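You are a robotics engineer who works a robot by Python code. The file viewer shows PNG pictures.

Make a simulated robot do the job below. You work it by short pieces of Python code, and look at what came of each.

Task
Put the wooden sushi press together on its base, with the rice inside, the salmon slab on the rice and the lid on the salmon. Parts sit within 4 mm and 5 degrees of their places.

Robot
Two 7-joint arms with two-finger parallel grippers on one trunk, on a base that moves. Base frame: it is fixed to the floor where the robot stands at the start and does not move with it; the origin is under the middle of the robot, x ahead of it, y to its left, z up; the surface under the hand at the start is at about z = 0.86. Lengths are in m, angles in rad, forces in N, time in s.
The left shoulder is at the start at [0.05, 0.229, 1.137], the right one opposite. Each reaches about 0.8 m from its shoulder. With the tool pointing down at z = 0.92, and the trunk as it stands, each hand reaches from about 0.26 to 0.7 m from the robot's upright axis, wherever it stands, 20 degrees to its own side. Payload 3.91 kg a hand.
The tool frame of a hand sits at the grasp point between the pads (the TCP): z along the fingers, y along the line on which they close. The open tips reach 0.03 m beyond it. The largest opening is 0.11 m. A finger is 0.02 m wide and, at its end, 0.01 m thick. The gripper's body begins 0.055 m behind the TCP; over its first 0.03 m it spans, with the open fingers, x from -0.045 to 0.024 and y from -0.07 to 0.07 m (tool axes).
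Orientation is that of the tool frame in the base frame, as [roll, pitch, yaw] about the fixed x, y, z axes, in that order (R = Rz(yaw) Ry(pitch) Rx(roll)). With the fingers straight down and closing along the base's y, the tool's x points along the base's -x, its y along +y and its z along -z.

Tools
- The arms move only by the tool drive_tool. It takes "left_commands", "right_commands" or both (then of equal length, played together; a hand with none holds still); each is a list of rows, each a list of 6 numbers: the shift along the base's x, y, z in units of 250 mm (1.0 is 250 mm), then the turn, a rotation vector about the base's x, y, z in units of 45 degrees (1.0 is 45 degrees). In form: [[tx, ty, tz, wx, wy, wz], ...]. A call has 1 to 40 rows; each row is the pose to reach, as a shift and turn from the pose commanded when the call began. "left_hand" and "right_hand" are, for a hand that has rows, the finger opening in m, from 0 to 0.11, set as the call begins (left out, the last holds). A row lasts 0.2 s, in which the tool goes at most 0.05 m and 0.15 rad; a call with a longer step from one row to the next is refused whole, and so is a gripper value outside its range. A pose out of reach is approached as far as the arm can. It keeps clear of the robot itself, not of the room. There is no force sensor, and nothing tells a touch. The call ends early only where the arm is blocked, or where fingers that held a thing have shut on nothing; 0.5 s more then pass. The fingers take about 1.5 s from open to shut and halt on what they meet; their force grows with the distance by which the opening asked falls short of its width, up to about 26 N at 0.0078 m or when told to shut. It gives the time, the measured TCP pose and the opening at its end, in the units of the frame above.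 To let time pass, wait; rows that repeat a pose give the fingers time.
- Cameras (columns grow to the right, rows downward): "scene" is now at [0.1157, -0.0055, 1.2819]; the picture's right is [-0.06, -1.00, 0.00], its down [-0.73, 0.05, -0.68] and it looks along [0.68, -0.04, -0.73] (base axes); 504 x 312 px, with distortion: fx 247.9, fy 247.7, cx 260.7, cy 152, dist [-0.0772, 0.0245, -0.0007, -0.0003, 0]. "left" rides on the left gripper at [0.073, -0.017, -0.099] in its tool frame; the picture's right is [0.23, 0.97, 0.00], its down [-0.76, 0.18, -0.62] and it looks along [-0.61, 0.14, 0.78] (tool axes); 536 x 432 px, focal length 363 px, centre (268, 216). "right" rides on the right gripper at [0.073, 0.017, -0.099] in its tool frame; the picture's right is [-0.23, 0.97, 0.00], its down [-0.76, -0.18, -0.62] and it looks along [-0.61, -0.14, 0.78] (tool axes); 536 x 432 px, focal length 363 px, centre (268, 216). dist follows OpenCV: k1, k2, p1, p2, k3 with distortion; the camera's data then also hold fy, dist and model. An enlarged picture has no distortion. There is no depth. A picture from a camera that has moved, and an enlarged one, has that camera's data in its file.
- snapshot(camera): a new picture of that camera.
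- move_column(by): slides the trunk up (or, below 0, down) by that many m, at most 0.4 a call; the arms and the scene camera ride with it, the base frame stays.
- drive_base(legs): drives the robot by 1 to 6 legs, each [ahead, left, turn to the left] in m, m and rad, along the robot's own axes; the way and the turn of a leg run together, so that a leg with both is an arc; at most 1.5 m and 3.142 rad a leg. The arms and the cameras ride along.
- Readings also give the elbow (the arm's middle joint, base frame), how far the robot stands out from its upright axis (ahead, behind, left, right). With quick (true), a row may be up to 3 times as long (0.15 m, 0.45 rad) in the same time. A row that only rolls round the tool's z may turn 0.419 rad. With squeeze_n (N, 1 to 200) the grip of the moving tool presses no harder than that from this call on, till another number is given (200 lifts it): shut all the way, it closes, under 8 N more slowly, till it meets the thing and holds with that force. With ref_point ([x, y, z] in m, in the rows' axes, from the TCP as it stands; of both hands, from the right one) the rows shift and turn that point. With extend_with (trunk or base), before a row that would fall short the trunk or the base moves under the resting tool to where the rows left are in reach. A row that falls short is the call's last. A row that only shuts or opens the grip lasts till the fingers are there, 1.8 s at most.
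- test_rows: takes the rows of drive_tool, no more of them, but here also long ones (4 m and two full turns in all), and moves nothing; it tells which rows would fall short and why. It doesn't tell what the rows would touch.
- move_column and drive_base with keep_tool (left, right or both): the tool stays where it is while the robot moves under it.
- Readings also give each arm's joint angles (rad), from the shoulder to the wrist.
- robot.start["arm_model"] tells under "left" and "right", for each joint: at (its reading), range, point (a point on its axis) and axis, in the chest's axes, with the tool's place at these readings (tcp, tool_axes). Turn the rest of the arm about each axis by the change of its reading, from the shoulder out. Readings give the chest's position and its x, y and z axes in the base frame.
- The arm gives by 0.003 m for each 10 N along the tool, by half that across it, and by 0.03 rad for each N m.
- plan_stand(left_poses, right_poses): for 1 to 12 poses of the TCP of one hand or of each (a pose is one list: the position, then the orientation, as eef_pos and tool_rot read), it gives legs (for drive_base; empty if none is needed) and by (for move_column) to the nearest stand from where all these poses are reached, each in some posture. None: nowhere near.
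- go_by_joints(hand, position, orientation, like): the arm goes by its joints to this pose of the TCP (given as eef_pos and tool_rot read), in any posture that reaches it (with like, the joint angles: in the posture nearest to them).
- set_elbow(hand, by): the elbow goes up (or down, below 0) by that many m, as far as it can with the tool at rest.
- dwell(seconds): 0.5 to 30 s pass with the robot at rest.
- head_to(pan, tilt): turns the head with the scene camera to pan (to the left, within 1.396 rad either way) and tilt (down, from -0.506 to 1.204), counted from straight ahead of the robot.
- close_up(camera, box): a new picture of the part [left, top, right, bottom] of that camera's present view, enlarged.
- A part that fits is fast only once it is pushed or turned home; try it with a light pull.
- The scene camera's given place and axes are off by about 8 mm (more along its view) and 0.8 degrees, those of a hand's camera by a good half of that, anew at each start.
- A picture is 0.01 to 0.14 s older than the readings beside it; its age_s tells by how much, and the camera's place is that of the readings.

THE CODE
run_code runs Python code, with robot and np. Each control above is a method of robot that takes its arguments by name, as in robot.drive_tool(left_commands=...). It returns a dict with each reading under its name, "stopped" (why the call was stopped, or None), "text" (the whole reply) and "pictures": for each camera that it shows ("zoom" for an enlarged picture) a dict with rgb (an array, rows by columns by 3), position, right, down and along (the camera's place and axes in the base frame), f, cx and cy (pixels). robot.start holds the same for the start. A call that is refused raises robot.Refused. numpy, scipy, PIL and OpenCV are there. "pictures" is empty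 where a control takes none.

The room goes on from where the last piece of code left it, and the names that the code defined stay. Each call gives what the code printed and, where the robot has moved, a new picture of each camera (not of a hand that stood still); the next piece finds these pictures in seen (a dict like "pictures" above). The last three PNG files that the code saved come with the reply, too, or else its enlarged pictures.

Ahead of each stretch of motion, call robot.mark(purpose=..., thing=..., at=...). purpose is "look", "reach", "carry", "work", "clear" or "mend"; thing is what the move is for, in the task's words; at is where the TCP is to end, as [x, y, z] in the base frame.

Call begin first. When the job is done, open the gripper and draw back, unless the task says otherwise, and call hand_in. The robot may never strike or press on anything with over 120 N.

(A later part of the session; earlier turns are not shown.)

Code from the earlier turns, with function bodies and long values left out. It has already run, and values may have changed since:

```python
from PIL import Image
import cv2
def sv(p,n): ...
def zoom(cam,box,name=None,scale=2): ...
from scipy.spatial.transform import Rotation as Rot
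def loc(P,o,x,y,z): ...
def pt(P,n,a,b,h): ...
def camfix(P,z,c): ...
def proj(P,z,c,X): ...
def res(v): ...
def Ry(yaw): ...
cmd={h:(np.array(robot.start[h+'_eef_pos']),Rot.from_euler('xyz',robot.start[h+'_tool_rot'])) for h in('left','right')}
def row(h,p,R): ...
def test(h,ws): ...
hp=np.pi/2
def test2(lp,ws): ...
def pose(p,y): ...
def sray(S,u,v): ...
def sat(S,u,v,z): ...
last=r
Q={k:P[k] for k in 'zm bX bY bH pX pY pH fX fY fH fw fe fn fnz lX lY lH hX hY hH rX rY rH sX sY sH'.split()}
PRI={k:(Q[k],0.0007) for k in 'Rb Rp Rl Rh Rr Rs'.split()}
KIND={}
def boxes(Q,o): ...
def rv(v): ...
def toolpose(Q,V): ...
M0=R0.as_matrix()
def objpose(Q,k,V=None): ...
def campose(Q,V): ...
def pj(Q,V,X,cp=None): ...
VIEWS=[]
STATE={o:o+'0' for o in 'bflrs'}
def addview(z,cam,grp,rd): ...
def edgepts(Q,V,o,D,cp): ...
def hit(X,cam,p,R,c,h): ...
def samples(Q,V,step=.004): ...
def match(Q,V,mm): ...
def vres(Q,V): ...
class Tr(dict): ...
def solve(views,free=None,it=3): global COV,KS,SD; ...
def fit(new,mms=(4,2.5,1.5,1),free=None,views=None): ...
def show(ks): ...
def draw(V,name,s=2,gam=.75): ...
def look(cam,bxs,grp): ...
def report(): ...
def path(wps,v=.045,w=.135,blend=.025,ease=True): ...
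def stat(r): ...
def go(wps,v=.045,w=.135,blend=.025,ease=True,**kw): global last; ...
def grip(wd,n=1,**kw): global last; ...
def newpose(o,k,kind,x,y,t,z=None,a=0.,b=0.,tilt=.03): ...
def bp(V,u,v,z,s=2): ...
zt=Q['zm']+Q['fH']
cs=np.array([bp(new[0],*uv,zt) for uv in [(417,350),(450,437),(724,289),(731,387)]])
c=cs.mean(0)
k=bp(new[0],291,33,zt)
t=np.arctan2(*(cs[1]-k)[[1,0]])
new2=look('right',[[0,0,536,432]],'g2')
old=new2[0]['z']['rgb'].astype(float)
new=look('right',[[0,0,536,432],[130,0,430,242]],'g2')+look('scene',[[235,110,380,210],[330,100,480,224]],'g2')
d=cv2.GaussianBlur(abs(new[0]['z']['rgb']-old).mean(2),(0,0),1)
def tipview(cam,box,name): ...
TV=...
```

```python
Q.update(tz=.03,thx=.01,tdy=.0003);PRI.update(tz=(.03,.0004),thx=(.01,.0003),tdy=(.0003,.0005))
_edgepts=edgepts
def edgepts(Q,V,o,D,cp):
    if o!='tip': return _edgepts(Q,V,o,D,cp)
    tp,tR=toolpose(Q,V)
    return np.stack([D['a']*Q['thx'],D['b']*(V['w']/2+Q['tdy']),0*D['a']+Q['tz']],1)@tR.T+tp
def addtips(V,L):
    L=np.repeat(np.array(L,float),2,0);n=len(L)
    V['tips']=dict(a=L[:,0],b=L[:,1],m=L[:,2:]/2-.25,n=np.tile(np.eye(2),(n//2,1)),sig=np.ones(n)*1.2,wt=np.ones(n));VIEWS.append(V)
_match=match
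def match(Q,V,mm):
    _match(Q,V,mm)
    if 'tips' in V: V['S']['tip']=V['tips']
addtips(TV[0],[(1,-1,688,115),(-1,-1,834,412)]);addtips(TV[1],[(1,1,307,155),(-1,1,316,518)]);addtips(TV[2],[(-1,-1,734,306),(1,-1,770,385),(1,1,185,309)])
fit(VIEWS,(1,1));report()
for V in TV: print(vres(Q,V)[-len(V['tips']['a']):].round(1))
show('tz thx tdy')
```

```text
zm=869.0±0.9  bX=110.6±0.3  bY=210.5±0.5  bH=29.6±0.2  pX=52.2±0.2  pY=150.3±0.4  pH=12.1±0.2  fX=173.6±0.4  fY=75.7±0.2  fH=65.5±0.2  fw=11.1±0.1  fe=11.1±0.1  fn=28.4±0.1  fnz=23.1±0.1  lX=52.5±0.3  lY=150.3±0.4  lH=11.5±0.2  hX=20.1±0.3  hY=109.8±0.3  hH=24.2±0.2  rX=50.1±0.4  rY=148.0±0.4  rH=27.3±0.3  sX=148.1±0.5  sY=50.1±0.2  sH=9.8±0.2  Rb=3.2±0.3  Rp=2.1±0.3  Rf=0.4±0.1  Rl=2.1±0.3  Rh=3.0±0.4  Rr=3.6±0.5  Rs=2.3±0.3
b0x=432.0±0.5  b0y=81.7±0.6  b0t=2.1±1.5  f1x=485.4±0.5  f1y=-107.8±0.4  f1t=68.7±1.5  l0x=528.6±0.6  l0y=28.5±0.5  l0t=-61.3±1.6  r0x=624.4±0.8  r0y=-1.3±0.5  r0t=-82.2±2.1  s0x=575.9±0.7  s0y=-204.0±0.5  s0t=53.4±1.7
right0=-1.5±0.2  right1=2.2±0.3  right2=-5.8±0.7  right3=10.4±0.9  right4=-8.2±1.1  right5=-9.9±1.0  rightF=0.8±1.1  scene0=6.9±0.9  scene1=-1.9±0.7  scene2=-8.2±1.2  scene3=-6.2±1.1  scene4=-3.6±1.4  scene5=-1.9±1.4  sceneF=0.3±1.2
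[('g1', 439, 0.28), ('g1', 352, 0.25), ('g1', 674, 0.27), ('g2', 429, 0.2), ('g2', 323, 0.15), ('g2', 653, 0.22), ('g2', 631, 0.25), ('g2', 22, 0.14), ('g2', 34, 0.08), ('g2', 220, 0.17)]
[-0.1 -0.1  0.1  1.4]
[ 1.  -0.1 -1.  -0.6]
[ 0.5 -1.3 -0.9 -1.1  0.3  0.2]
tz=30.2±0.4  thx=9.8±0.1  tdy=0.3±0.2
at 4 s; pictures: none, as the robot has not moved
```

```python
g=[Q['f1x'],Q['f1y'],.9025]
robot.mark(purpose='reach',thing='sushi press frame',at=g)
go([([g[0],g[1],.945],Q['f1t']),(g,Q['f1t'])],v=.035)
new=look('right',[[0,0,536,432]],'g3')+look('scene',[[330,110,480,224]],'g3')
fit(new,(2,1));report();draw(new[0],'a.png');draw(new[1],'b.png')
```

```text
t 4.9 stopped None pos [0.4866, -0.1061, 0.9034] rot [-3.141, -0.001, -3.072] grip 0.1 err mm [1.2 1.7 0.9] mrad [-0.7  1.   0.9] elbow [0.3328, -0.3607, 1.145] base [-0.01, 0.0589, 0.296]
zm=869.7±0.8  bX=110.4±0.3  bY=210.1±0.4  bH=29.5±0.2  pX=52.1±0.2  pY=150.0±0.3  pH=12.1±0.2  fX=173.3±0.3  fY=75.5±0.2  fH=65.4±0.2  fw=11.0±0.1  fe=11.1±0.1  fn=28.3±0.1  fnz=23.1±0.1  lX=52.4±0.3  lY=150.0±0.3  lH=11.5±0.2  hX=20.1±0.3  hY=109.6±0.2  hH=24.2±0.2  rX=50.1±0.4  rY=147.8±0.3  rH=27.1±0.3  sX=147.9±0.4  sY=50.0±0.2  sH=9.8±0.2  Rb=3.2±0.3  Rp=2.1±0.3  Rf=0.4±0.1  Rl=2.1±0.3  Rh=3.1±0.3  Rr=3.6±0.5  Rs=2.3±0.3
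b0x=432.2±0.5  b0y=81.1±0.5  b0t=2.2±1.5  f1x=485.6±0.4  f1y=-108.0±0.3  f1t=69.0±1.4  l0x=528.6±0.5  l0y=28.0±0.4  l0t=-61.1±1.6  r0x=624.3±0.6  r0y=-1.7±0.4  r0t=-82.1±2.0  s0x=575.9±0.6  s0y=-204.0±0.4  s0t=53.4±1.7
right0=-1.5±0.2  right1=2.1±0.3  right2=-5.7±0.6  right3=10.1±0.9  right4=-8.3±1.0  right5=-9.7±1.0  rightF=1.0±1.1  scene0=7.7±0.8  scene1=-2.4±0.7  scene2=-7.9±1.1  scene3=-6.1±1.0  scene4=-3.9±1.3  scene5=-2.1±1.3  sceneF=0.5±1.2
[('g1', 674, 0.27), ('g2', 429, 0.2), ('g2', 323, 0.17), ('g2', 653, 0.22), ('g2', 631, 0.24), ('g2', 22, 0.11), ('g2', 34, 0.08), ('g2', 220, 0.17), ('g3', 206, 0.27), ('g3', 345, 0.24)]
at 5 s; pictures: scene, right, a.png, b.png
```

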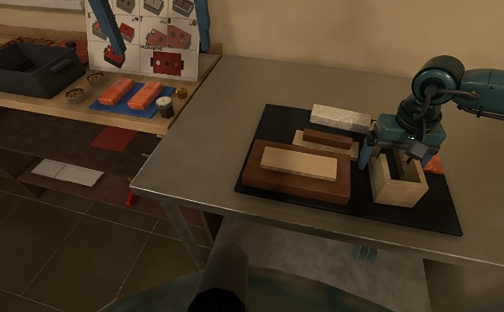

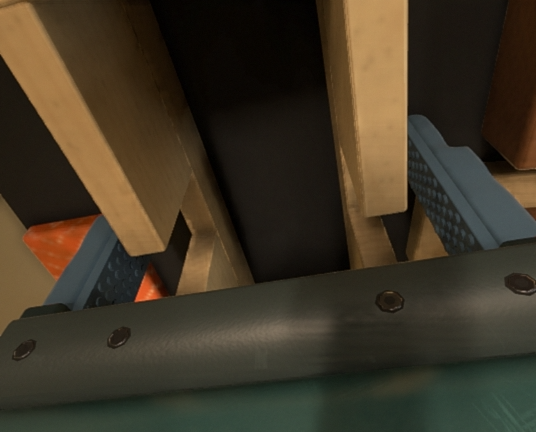

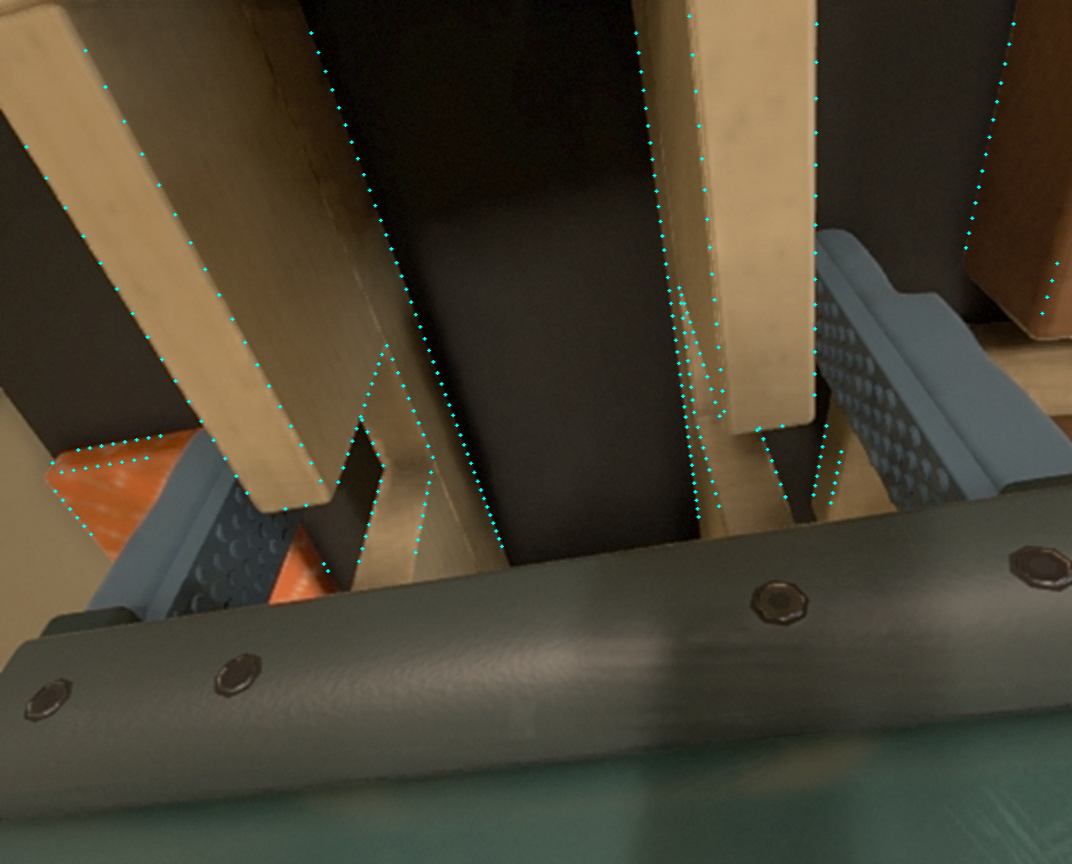

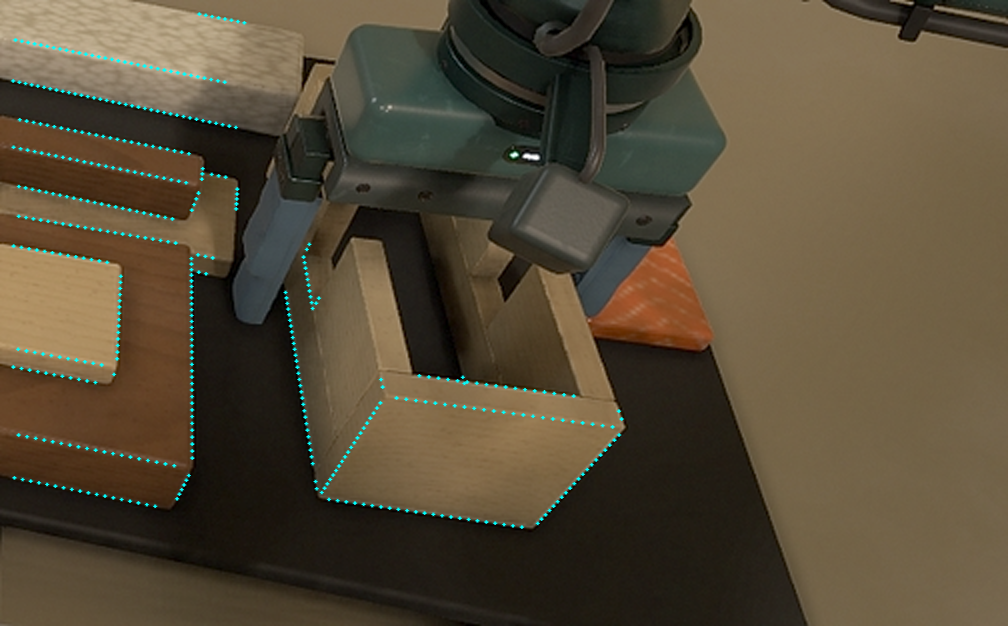

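```python
grip(0.0)
def tohand(o,k):
    p,R=objpose(Q,STATE[o]);tp=np.array(last['right_eef_pos']);U=Rot.from_euler('xyz',last['right_tool_rot']).as_matrix()@M0.T
    q=U.T@(p-tp);Rr=U.T@R;t=np.arctan2(Rr[1,0],Rr[0,0])
    newpose(o,k,'held',q[0],0.,round(t/hp)*hp,q[2])
tohand('f','f2')
new=look('right',[[0,0,536,432]],'g4')+look('scene',[[330,110,480,224]],'g4')
fit(new,(2,1));report();draw(new[0],'a.png')
```

```text
t 6.1 stopped None pos [0.4867, -0.1061, 0.9036] rot [-3.141, -0.001, -3.072] grip 0.0754 err mm [1.3 1.7 1.1] mrad [-0.7  1.   0.9] elbow [0.3328, -0.3607, 1.145] base [-0.01, 0.0589, 0.296]
zm=870.0±0.7  bX=110.3±0.3  bY=210.0±0.4  bH=29.5±0.2  pX=52.1±0.2  pY=149.9±0.3  pH=12.1±0.2  fX=173.2±0.3  fY=75.5±0.1  fH=65.4±0.1  fw=11.0±0.1  fe=11.1±0.1  fn=28.3±0.1  fnz=23.1±0.1  lX=52.4±0.3  lY=149.9±0.3  lH=11.5±0.2  hX=20.1±0.3  hY=109.6±0.2  hH=24.1±0.2  rX=50.2±0.4  rY=147.7±0.3  rH=27.1±0.3  sX=147.8±0.4  sY=50.0±0.1  sH=9.8±0.2  Rb=3.2±0.3  Rp=2.1±0.3  Rf=0.4±0.1  Rl=2.1±0.3  Rh=3.1±0.3  Rr=3.6±0.5  Rs=2.2±0.3
b0x=432.3±0.4  b0y=80.9±0.4  b0t=2.4±1.4  f2x=-0.9±0.3  f2y=-1.7±0.1  f2z=-33.2±0.6  f2t=1.7±2.0  f2a=-2.0±2.1  f2b=0.1±3.3  l0x=528.6±0.4  l0y=27.9±0.4  l0t=-61.1±1.5  r0x=624.3±0.6  r0y=-1.8±0.4  r0t=-81.8±2.0  s0x=575.9±0.5  s0y=-204.0±0.4  s0t=53.6±1.6
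right0=-1.5±0.2  right1=2.1±0.3  right2=-5.6±0.6  right3=10.0±0.8  right4=-8.2±1.0  right5=-9.6±1.0  rightF=1.0±1.1  scene0=7.9±0.8  scene1=-2.6±0.6  scene2=-7.8±1.1  scene3=-6.3±0.9  scene4=-3.9±1.3  scene5=-2.3±1.3  sceneF=0.5±1.2
[('g2', 323, 0.17), ('g2', 653, 0.21), ('g2', 631, 0.24), ('g2', 22, 0.13), ('g2', 34, 0.08), ('g2', 220, 0.17), ('g3', 206, 0.27), ('g3', 345, 0.23), ('g4', 204, 0.31), ('g4', 343, 0.26)]
at 6 s; pictures: scene, right, a.png
```

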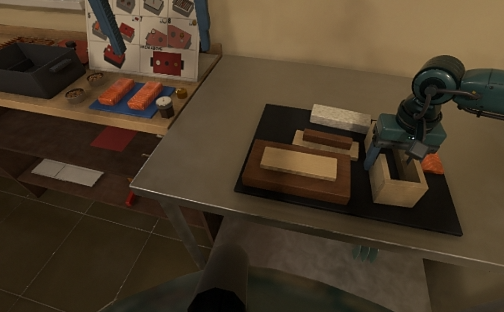

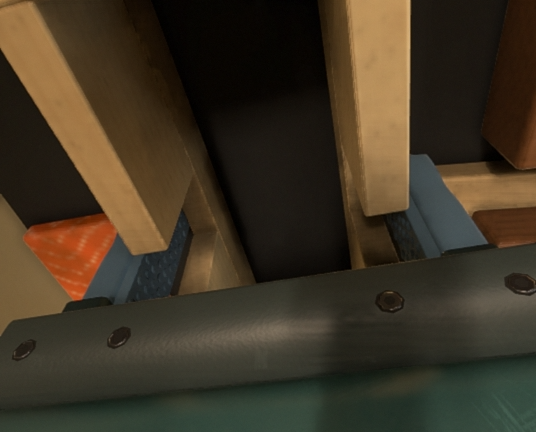

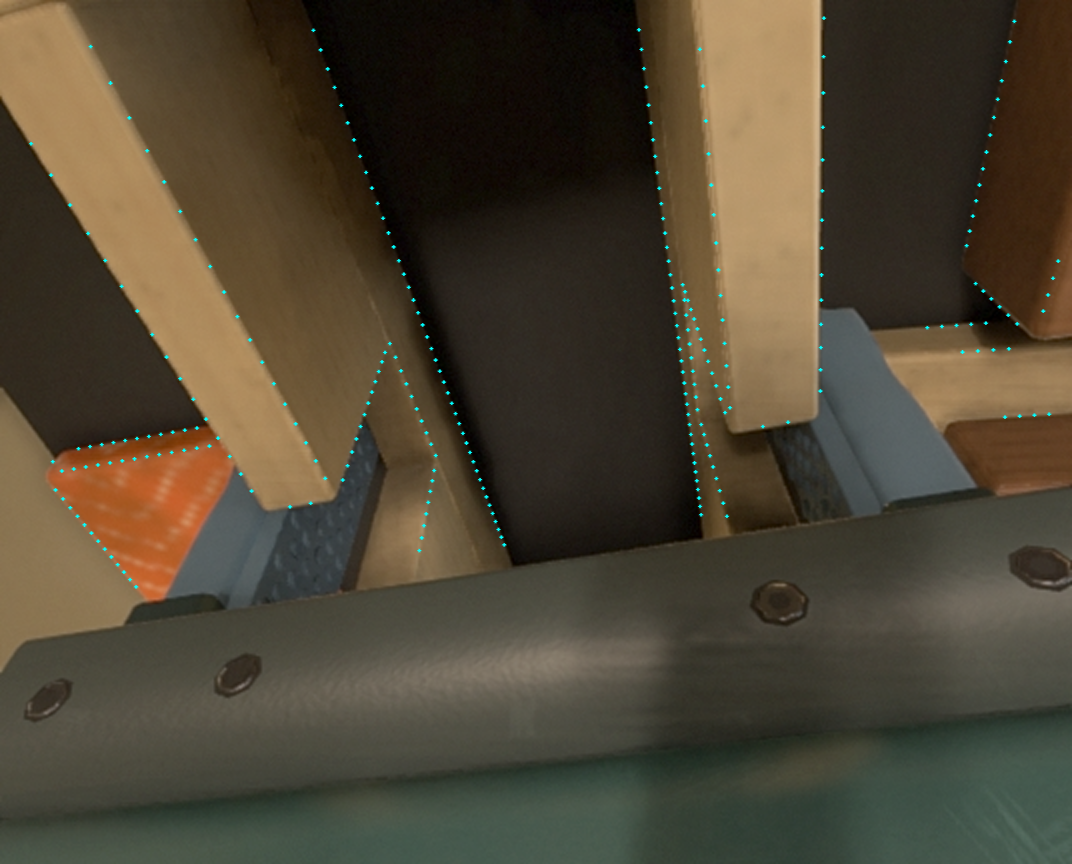

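```python
old=new[0]['z']['rgb'].astype(float)
z=zoom('right',[0,0,536,432],'a.png')
d=cv2.GaussianBlur(abs(z['rgb']-old).mean(2),(0,0),1);print('diff',d.max(),(d>20).sum(),z['position'],new[0]['z']['position'])
_=tipview('right',[50,130,530,330],'b.png');_=tipview('scene',[345,125,440,185],'c.png')
```

```text
diff 2.8303400512977057 0 [ 0.4124 -0.0956  1.0029] [ 0.4124 -0.0956  1.0029]
at 6 s; pictures: a.png, b.png, c.png
```

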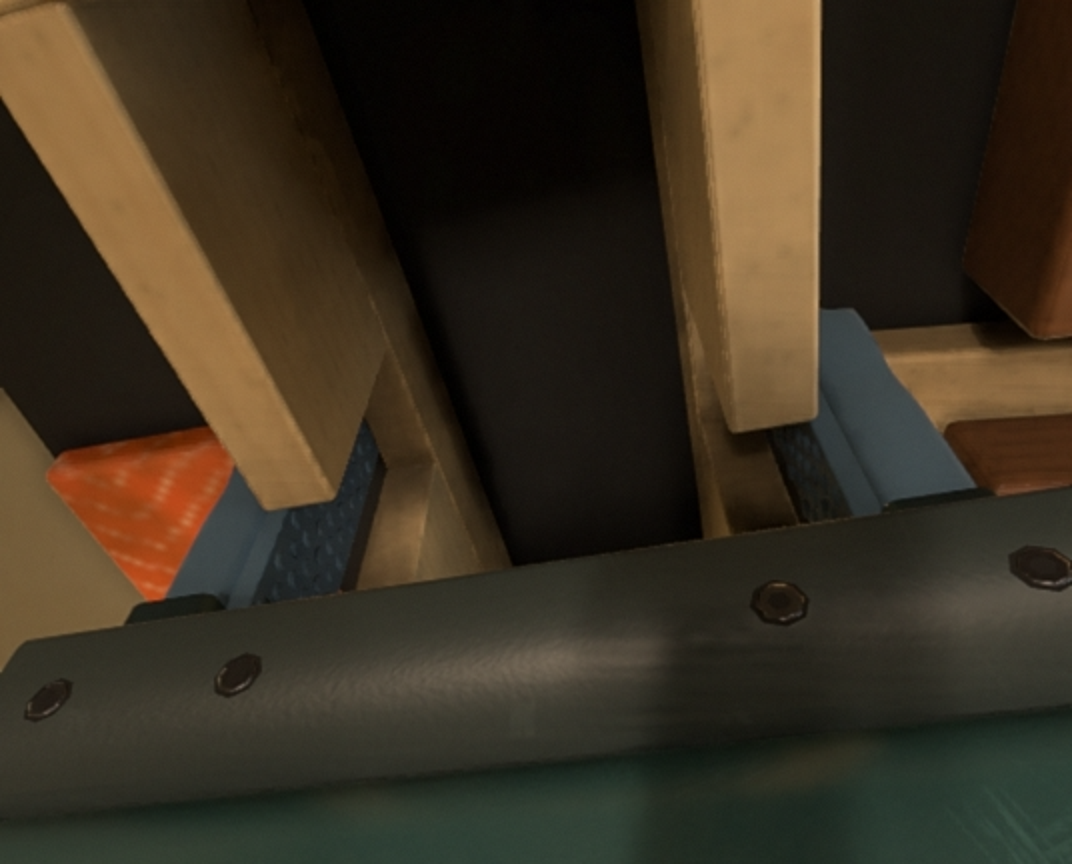

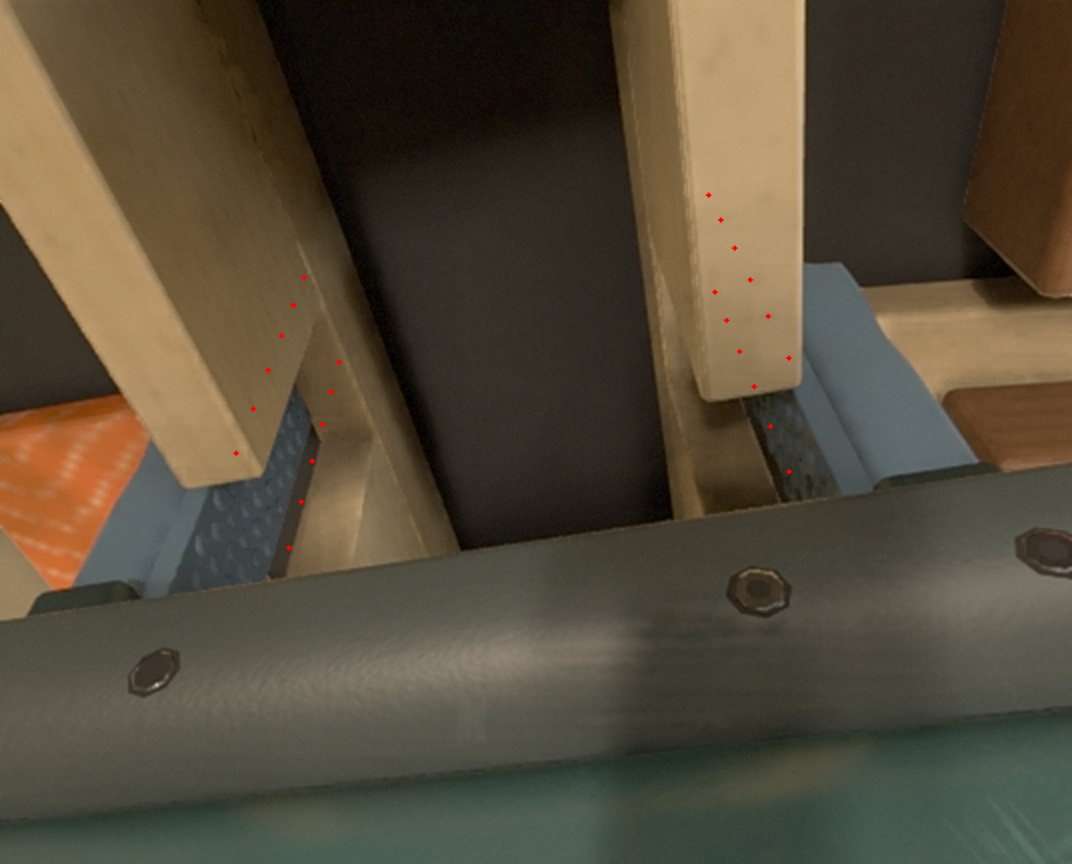

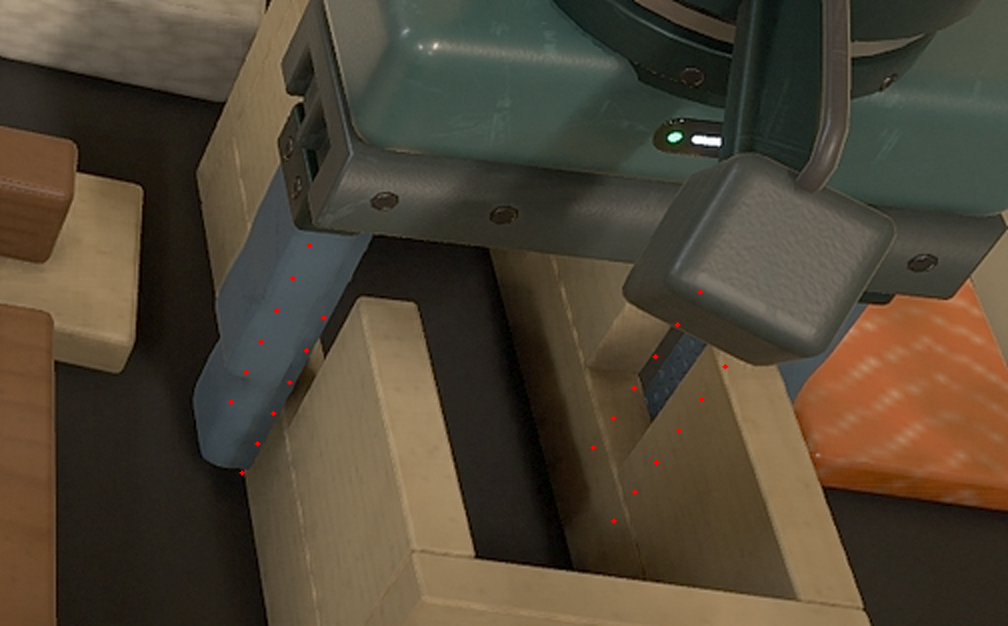

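```python
def target(o,x,y,z,t):
    k=STATE[o];Rr=rv([Q[k+'a'],Q[k+'b'],0])@rv([0,0,Q[k+'t']]);U=rv([0,0,t])@Rr.T
    return np.array([x,y,z])-U@np.array([Q[k+a] for a in 'xyz']),Rot.from_matrix(U@M0)
zb=Q['zm']+Q['bH']
p,R=target('f',Q['b0x'],Q['b0y'],zb+Q['pH']+.008,Q['b0t']-hp)
robot.mark(purpose='carry',thing='sushi press frame',at=list(p-[0,0,.02]))
c=cmd['right'][0]
go([([c[0],c[1],.982],cmd['right'][1]),([p[0],p[1],.982],Q['b0t']-hp),(p,Q['b0t']-hp)],v=.035,w=.13,blend=.022)
def rehold(o,k):
    j=STATE[o];newpose(o,k,KIND[j],*[Q[j+a] for a in 'xytzab'])
rehold('f','f3')
new=look('right',[[0,0,536,432],[130,0,430,242]],'g5')+look('scene',[[232,125,367,210]],'g5')
fit(new,(3,2,1,1));report();draw(new[0],'a.png');draw(new[2],'b.png')
def where(o,V):
    p,R=objpose(Q,STATE[o],V);print(o,(p*1000).round(1),'yaw mrad',round(np.arctan2(R[1,0],R[0,0])*1000,1),'up',(R[:2,2]*1000).round(1));return p,R
where('f',new[0]);where('b',new[0])
```

```text
t 9.9 stopped None pos [0.4332, 0.0817, 0.9544] rot [-3.141, 0.001, 1.581] grip 0.0754 err mm [-0.7  1.7  1.6] mrad [-1.   0.6  7.8] elbow [0.4045, -0.2138, 1.1906] base [-0.01, 0.0589, 0.296]
zm=869.5±0.6  bX=110.4±0.2  bY=210.3±0.3  bH=29.5±0.2  pX=52.2±0.1  pY=150.1±0.2  pH=12.2±0.2  fX=173.3±0.3  fY=75.6±0.1  fH=65.4±0.1  fw=11.0±0.0  fe=11.0±0.1  fn=28.3±0.1  fnz=23.1±0.1  lX=52.4±0.2  lY=150.1±0.3  lH=11.5±0.2  hX=20.1±0.3  hY=109.7±0.2  hH=24.2±0.2  rX=50.2±0.4  rY=147.9±0.2  rH=27.1±0.3  sX=147.9±0.3  sY=50.0±0.1  sH=9.8±0.2  Rb=3.1±0.3  Rp=2.2±0.3  Rf=0.4±0.1  Rl=2.1±0.3  Rh=3.2±0.3  Rr=3.6±0.5  Rs=2.3±0.3
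b0x=432.5±0.3  b0y=81.2±0.3  b0t=2.6±1.3  f3x=-1.1±0.3  f3y=-0.4±0.1  f3z=-34.8±0.6  f3t=1.7±1.6  f3a=1.8±1.5  f3b=0.8±2.0  l0x=528.9±0.3  l0y=28.1±0.3  l0t=-60.8±1.5  r0x=624.7±0.4  r0y=-1.6±0.3  r0t=-81.7±1.9  s0x=576.2±0.4  s0y=-204.0±0.4  s0t=53.8±1.6
right0=-1.5±0.2  right1=2.1±0.3  right2=-5.4±0.6  right3=10.2±0.8  right4=-8.1±1.0  right5=-9.4±1.0  rightF=0.6±1.0  scene0=7.5±0.7  scene1=-2.7±0.6  scene2=-7.9±1.0  scene3=-6.7±0.8  scene4=-3.8±1.2  scene5=-2.2±1.2  sceneF=0.4±1.1
[('g2', 22, 0.13), ('g2', 34, 0.08), ('g2', 220, 0.17), ('g3', 206, 0.25), ('g3', 345, 0.22), ('g4', 204, 0.28), ('g4', 343, 0.24), ('g5', 275, 0.33), ('g5', 167, 0.27), ('g5', 307, 0.18)]
f [432.7  82.4 919.8] yaw mrad -1559.2 up [-1.7  0.3]
b [432.5  81.2 869.5] yaw mrad 2.6 up [0. 0.]
at 10 s; pictures: scene, right, a.png, b.png
```

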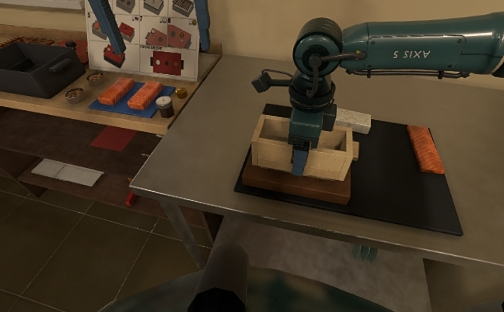

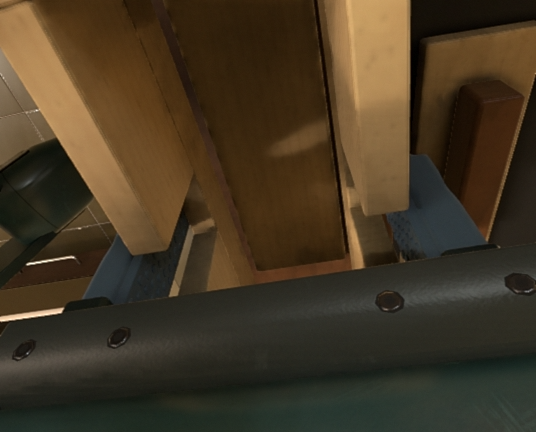

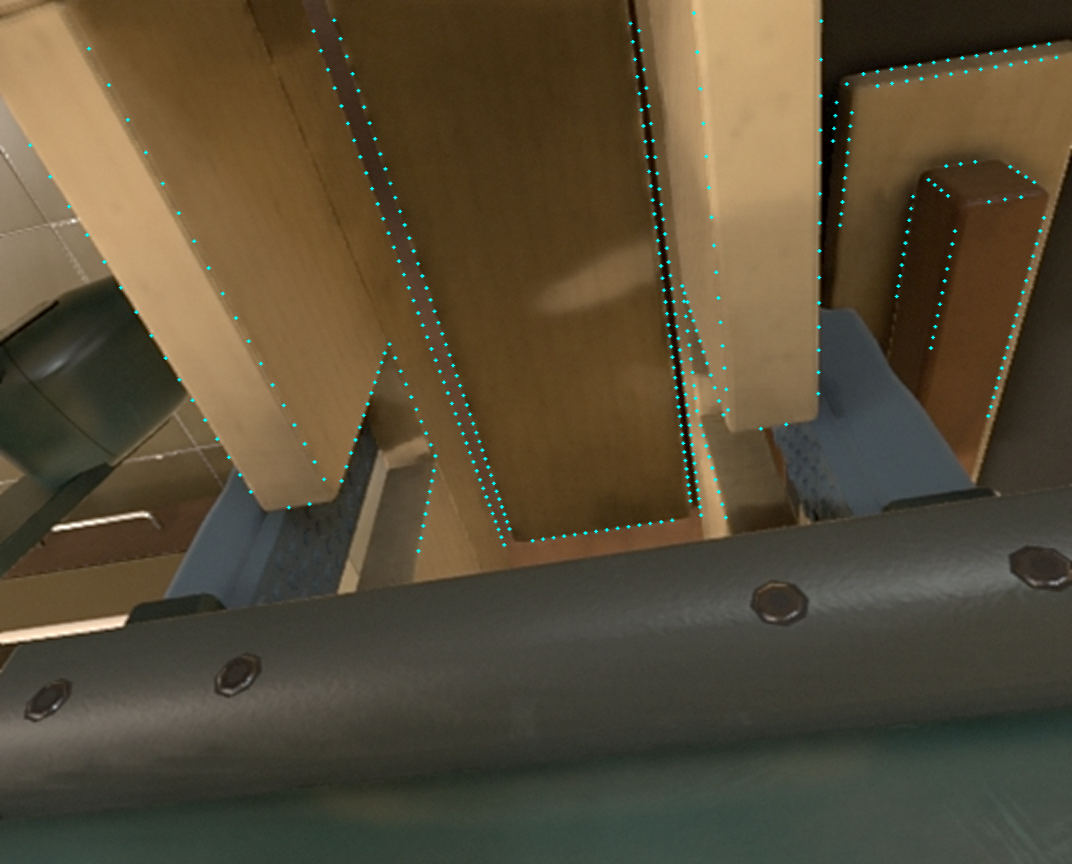

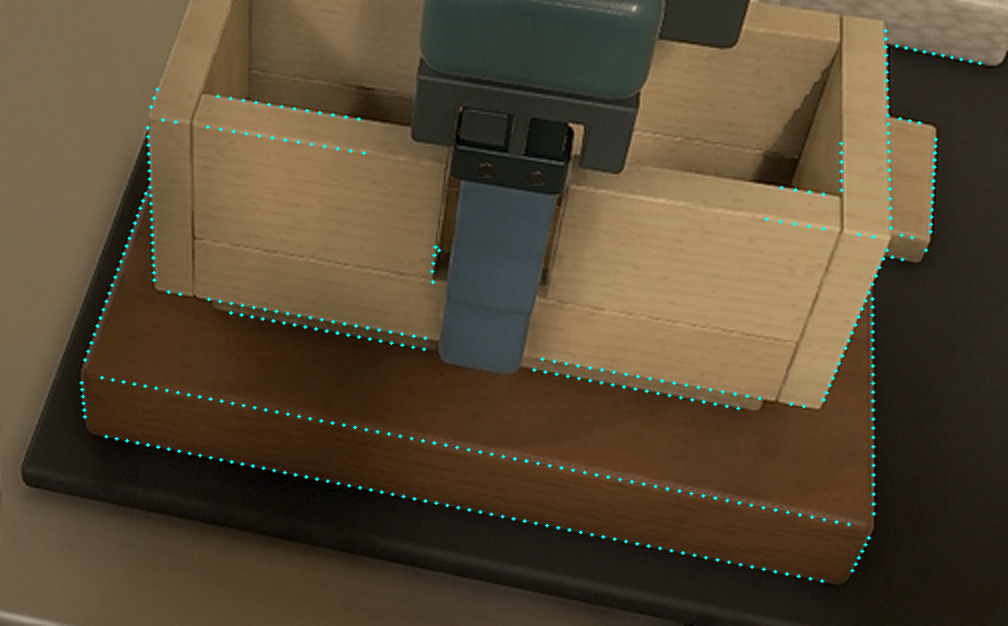

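```python
for V in VIEWS:
    if V['cam']=='right':
        z=V['z'];Rc=np.array([z['right'],z['down'],z['along']]).T
        print(V['grp'],((z['position']-V['tp'])@V['tR']*1000).round(1),(Rot.from_matrix(V['tR'].T@Rc).as_rotvec()*1000).round(1),z['position'])
print(last['pictures']['right']['position'] if 'right' in last['pictures'] else None,seen['right']['position'],zoom('right',[0,0,536,432])['position'])
print(robot.test_rows(right_commands=[[0]*6]).keys())
```

```text
g0 [ 72.7  16.9 -98.6] [-477.7 -603.3 1721.4] [ 0.2802 -0.2048  1.2949]
g0 [ 72.7  16.9 -98.6] [-477.7 -603.3 1721.4] [ 0.2802 -0.2048  1.2949]
g1 [ 74.   17.3 -98.3] [-477.4 -601.9 1722.6] [ 0.3185 -0.0556  1.2939]
g1 [ 74.   17.3 -98.3] [-477.4 -601.9 1722.6] [ 0.3185 -0.0556  1.2939]
g1 [ 74.   17.3 -98.3] [-477.4 -601.9 1722.6] [ 0.3185 -0.0556  1.2939]
g1 [ 74.   17.3 -98.3] [-477.4 -601.9 1722.6] [ 0.3185 -0.0556  1.2939]
g2 [ 73.2  16.6 -96.9] [-482.2 -599.2 1724.9] [ 0.3828 -0.0997  1.0832]
g2 [ 73.2  16.6 -96.9] [-482.2 -599.2 1724.9] [ 0.3828 -0.0997  1.0832]
g2 [ 73.2  16.6 -96.9] [-482.2 -599.2 1724.9] [ 0.3828 -0.0997  1.0832]
g2 [ 73.2  16.6 -96.9] [-482.2 -599.2 1724.9] [ 0.3828 -0.0997  1.0832]
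g3 [ 73.5  15.6 -99.2] [-476.8 -599.8 1723.3] [ 0.4123 -0.0956  1.0027]
g4 [ 73.5  15.6 -99.2] [-476.9 -600.2 1723.2] [ 0.4124 -0.0956  1.0029]
g5 [ 73.9  17.  -98.1] [-476.6 -600.1 1723.2] [0.4495 0.1559 1.0524]
g5 [ 73.9  17.  -98.1] [-476.6 -600.1 1723.2] [0.4495 0.1559 1.0524]
None [0.4495 0.1559 1.0524] [0.4495 0.1559 1.0524]
dict_keys(['stopped', 'text', 'every row is in reach', 'pictures'])
at 10 s; pictures: scene, 072_zoom.png
```

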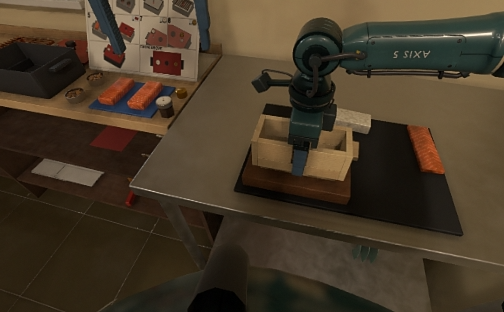

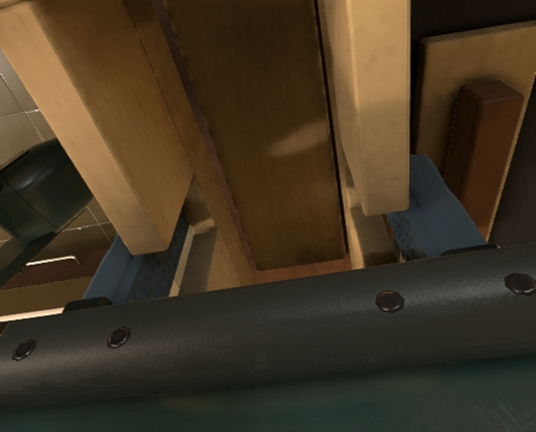

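```python
mp=np.array([.0732,.0168,-.0987]);mR=rv([-.4781,-.6009,1.7231])
def fuse(grp):
    Vs=[V for V in VIEWS if V['grp']==grp];Vr=[V for V in Vs if V['cam']=='right']
    if not Vr: return
    for V in Vs: V.setdefault('raw',(V['tp'],V['tR']))
    z=Vr[0]['z'];tp,tR=Vr[0]['raw'];u,_,vt=np.linalg.svd(np.array([z['right'],z['down'],z['along']]).T);R2=u@vt@mR.T
    R=rv(Rot.from_matrix(R2@tR.T).as_rotvec()/2)@tR;p=(tp+z['position']-R@mp)/2
    for V in Vs: V['tp'],V['tR']=p,R
def campose(Q,V):
    g=V['grp']
    if V['cam']=='right':
        tp,tR=toolpose(Q,V);d=np.array([Q['right'+str(i)] for i in range(6)])
        return tp+tR@(mp+mR@d[:3]),tR@mR@rv(d[3:])
    p,R=camfix(Q,V['z'],V['cam']);d=np.array([Q[g+V['cam']+str(i)] for i in range(6)])
    return p+d[:3],rv(d[3:])@R
for g_ in set(V['grp'] for V in VIEWS): fuse(g_)
solve(VIEWS,None,3);fit(VIEWS,(1,));report();show('f2x f2y f2z f2t f2a f2b tz')
where('f',new[0]);where('b',new[0])
tp,tR=toolpose(Q,new[0]);print('true-cmd',(tp-cmd['right'][0])*1000,(Rot.from_matrix(tR)*cmd['right'][1].inv()).as_rotvec()*1000)
for g_ in sorted(set(V['grp'] for V in VIEWS)): show([g_+'T'+str(i) for i in range(6)]+[g_+'scene'+str(i) for i in range(6)])
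```

```text
zm=868.7±0.6  bX=110.3±0.2  bY=210.0±0.3  bH=29.5±0.2  pX=52.1±0.1  pY=149.9±0.2  pH=12.2±0.2  fX=173.1±0.3  fY=75.5±0.1  fH=65.3±0.1  fw=11.0±0.0  fe=11.0±0.1  fn=28.3±0.1  fnz=23.1±0.1  lX=52.4±0.2  lY=149.9±0.3  lH=11.5±0.2  hX=20.1±0.3  hY=109.6±0.2  hH=24.2±0.2  rX=50.3±0.4  rY=147.7±0.2  rH=27.0±0.3  sX=147.6±0.3  sY=49.9±0.1  sH=9.8±0.2  Rb=3.2±0.3  Rp=2.2±0.3  Rf=0.4±0.1  Rl=2.1±0.3  Rh=3.3±0.3  Rr=3.7±0.5  Rs=2.2±0.3
b0x=432.8±0.3  b0y=81.5±0.3  b0t=1.0±1.3  f3x=-0.3±0.3  f3y=-0.1±0.1  f3z=-35.2±0.6  f3t=-0.1±1.6  f3a=2.2±1.5  f3b=-0.4±2.0  l0x=529.0±0.3  l0y=28.3±0.3  l0t=-62.5±1.4  r0x=624.6±0.4  r0y=-1.5±0.3  r0t=-83.3±2.0  s0x=575.8±0.4  s0y=-203.6±0.4  s0t=52.2±1.6
right0=-1.1±0.2  right1=1.2±0.3  right2=-4.5±0.6  right3=10.1±0.8  right4=-9.0±0.9  right5=-8.0±0.9  rightF=1.1±1.0  scene0=6.9±0.7  scene1=-2.4±0.6  scene2=-6.4±1.0  scene3=-6.7±0.8  scene4=-2.7±1.2  scene5=-1.0±1.2  sceneF=0.6±1.1
[('g2', 22, 0.1), ('g2', 33, 0.08), ('g2', 217, 0.18), ('g3', 203, 0.23), ('g3', 350, 0.22), ('g4', 208, 0.21), ('g4', 348, 0.23), ('g5', 274, 0.31), ('g5', 166, 0.27), ('g5', 305, 0.19)]
f2x=-0.3±0.3  f2y=-0.2±0.1  f2z=-35.4±0.6  f2t=-0.2±1.8  f2a=0.4±2.0  f2b=0.7±3.2  tz=30.1±0.4
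f [433.   82.7 918.9] yaw mrad -1560.9 up [-1.7  0.5]
b [432.8  81.5 868.7] yaw mrad 1.0 up [0. 0.]
true-cmd [-0.74139003  2.36737017  1.20306251] [-0.14352856  0.44083755  7.60160805]
g0T0=0.7±0.4  g0T1=0.4±0.4  g0T2=-0.3±0.3  g0T3=0.1±0.7  g0T4=0.3±0.7  g0T5=-0.7±0.7  g0scene0=0.7±0.5  g0scene1=0.3±0.5  g0scene2=-0.1±0.4  g0scene3=-0.3±0.8  g0scene4=0.3±0.8  g0scene5=0.4±0.8
g1T0=0.8±0.3  g1T1=-0.3±0.3  g1T2=0.4±0.3  g1T3=-0.2±0.7  g1T4=0.2±0.7  g1T5=0.2±0.6  g1scene0=-0.1±0.4  g1scene1=-0.3±0.4  g1scene2=-0.3±0.4  g1scene3=0.4±0.8  g1scene4=-0.5±0.8  g1scene5=0.1±0.8
g2T0=0.2±0.2  g2T1=0.3±0.2  g2T2=-0.1±0.2  g2T3=-0.6±0.7  g2T4=0.1±0.7  g2T5=1.0±0.7  g2scene0=0.1±0.4  g2scene1=-0.1±0.4  g2scene2=0.2±0.4  g2scene3=0.4±0.8  g2scene4=0.3±0.8  g2scene5=-0.1±0.8
g3T0=-0.5±0.3  g3T1=-0.0±0.2  g3T2=0.0±0.3  g3T3=0.0±0.8  g3T4=-0.0±0.9  g3T5=-0.6±0.8  g3scene0=-0.1±0.4  g3scene1=-0.1±0.5  g3scene2=0.1±0.5  g3scene3=0.2±1.0  g3scene4=-0.0±0.9  g3scene5=0.4±0.9
g4T0=-0.4±0.3  g4T1=-0.2±0.3  g4T2=-0.1±0.3  g4T3=0.1±0.9  g4T4=-0.2±0.9  g4T5=-0.5±0.8  g4scene0=0.0±0.4  g4scene1=0.1±0.5  g4scene2=0.1±0.5  g4scene3=-0.3±1.1  g4scene4=0.2±0.9  g4scene5=0.0±0.9
g5T0=-0.1±0.3  g5T1=0.3±0.4  g5T2=-0.0±0.3  g5T3=0.1±0.9  g5T4=-0.3±0.9  g5T5=-0.2±0.8  g5scene0=-0.0±0.4  g5scene1=0.2±0.5  g5scene2=0.1±0.4  g5scene3=-0.3±1.0  g5scene4=0.1±1.0  g5scene5=-0.3±0.9
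at 10 s; pictures: none, as the robot has not moved
```

```python
def look2(grp,rb=([0,0,536,432],[130,0,430,242]),sb=([232,125,367,210],)):
    n=look('right',rb,grp)+look('scene',sb,grp);fuse(grp);return n
def nudge(d,dt=0.,v=.012,**kw):
    p,R=cmd['right'];go([(p+np.array(d),Rot.from_euler('z',dt)*R)],v=v,**kw)
def rel(o,ref,V,dt=0.):
    p,R=objpose(Q,STATE[o],V);p2,R2=objpose(Q,STATE[ref],V);t=np.arctan2(R[1,0],R[0,0])-np.arctan2(R2[1,0],R2[0,0]);t-=round(t/hp)*hp
    tp,tR=toolpose(Q,V)
    print(o,'-',ref,((p-p2)*1000).round(1),'yaw',round(t*1000,1),'up',(R[:2,2]*1000).round(1),'| true-cmd',((tp-cmd['right'][0])*1000).round(1),((Rot.from_matrix(tR)*cmd['right'][1].inv()).as_rotvec()*1000).round(1));return p-p2,t
nudge([-.0002,-.0012,-.0065],-.008)
new=look2('g6');fit(new,(2,1,1));rel('f','b',new[0]);draw(new[0],'a.png')
```

```text
t 10.7 stopped None pos [0.4328, 0.0824, 0.9474] rot [3.14, 0.0, 1.572] grip 0.0754 err mm [-0.9  3.6  1.1] mrad [-0.  -1.6  6.8] elbow [0.4038, -0.215, 1.1837] base [-0.01, 0.0589, 0.296]
f - b [ 1.1 -0.1 43.4] yaw -0.6 up [-1.   1.6] | true-cmd [0.  2.2 0.8] [-0.5  0.7  6.2]
at 11 s; pictures: scene, right, a.png
```

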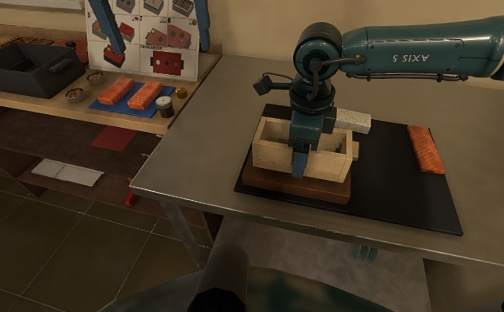

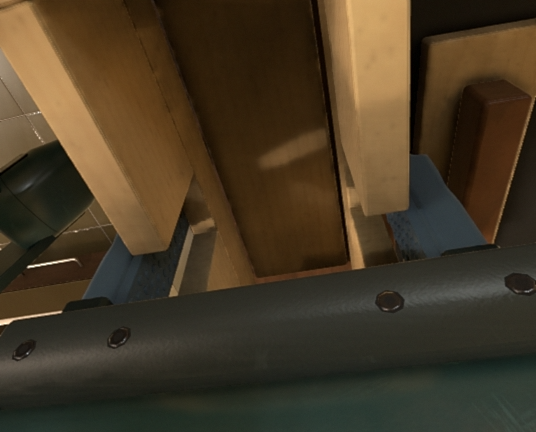

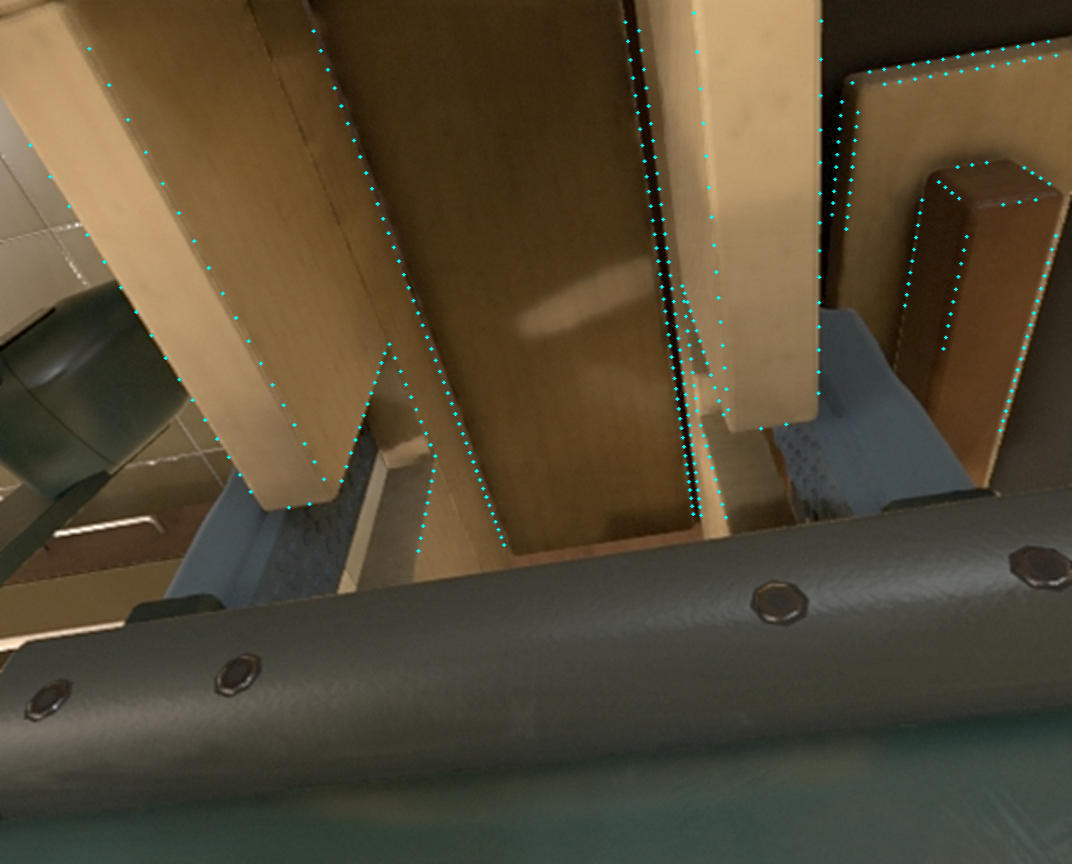

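```python
p,R=cmd['right']
def rows_to(ds,dt=0.,**kw):
    global last
    p,R=cmd['right']
    last=robot.drive_tool(right_commands=[list(np.array(d)/.25)+[0,0,dt/(np.pi/4)] for d in ds],**kw);cmd['right']=(p+np.array(ds[-1]),Rot.from_euler('z',dt)*R);stat(last)
rows_to([[-.001,0,-.001],[-.001,0,-.004],[-.001,0,-.008],[-.001,0,-.012],[-.001,0,-.0143]])
rehold('f','f4')
new=look2('g7');fit(new,(3,2,1,1));rel('f','b',new[0]);show('f4x f4y f4z f4t f4a f4b bH');draw(new[0],'a.png');draw(new[2],'b.png')
```

```text
t 12.0 stopped None pos [0.4308, 0.0806, 0.9341] rot [3.14, -0.002, 1.572] grip 0.0754 err mm [-1.9  1.8  2.1] mrad [ 2.  -1.6  6.8] elbow [0.4085, -0.2156, 1.1795] base [-0.01, 0.0589, 0.296]
f - b [-0.  -0.5 30.3] yaw -0.1 up [-3.7  1.1] | true-cmd [-0.4  1.6  1.9] [ 1.  -0.9  6.2]
f4x=-0.5±0.2  f4y=-0.0±0.1  f4z=-34.7±0.5  f4t=1.0±1.6  f4a=2.7±2.0  f4b=-2.0±2.3  bH=29.5±0.2
at 12 s; pictures: scene, right, a.png, b.png
```

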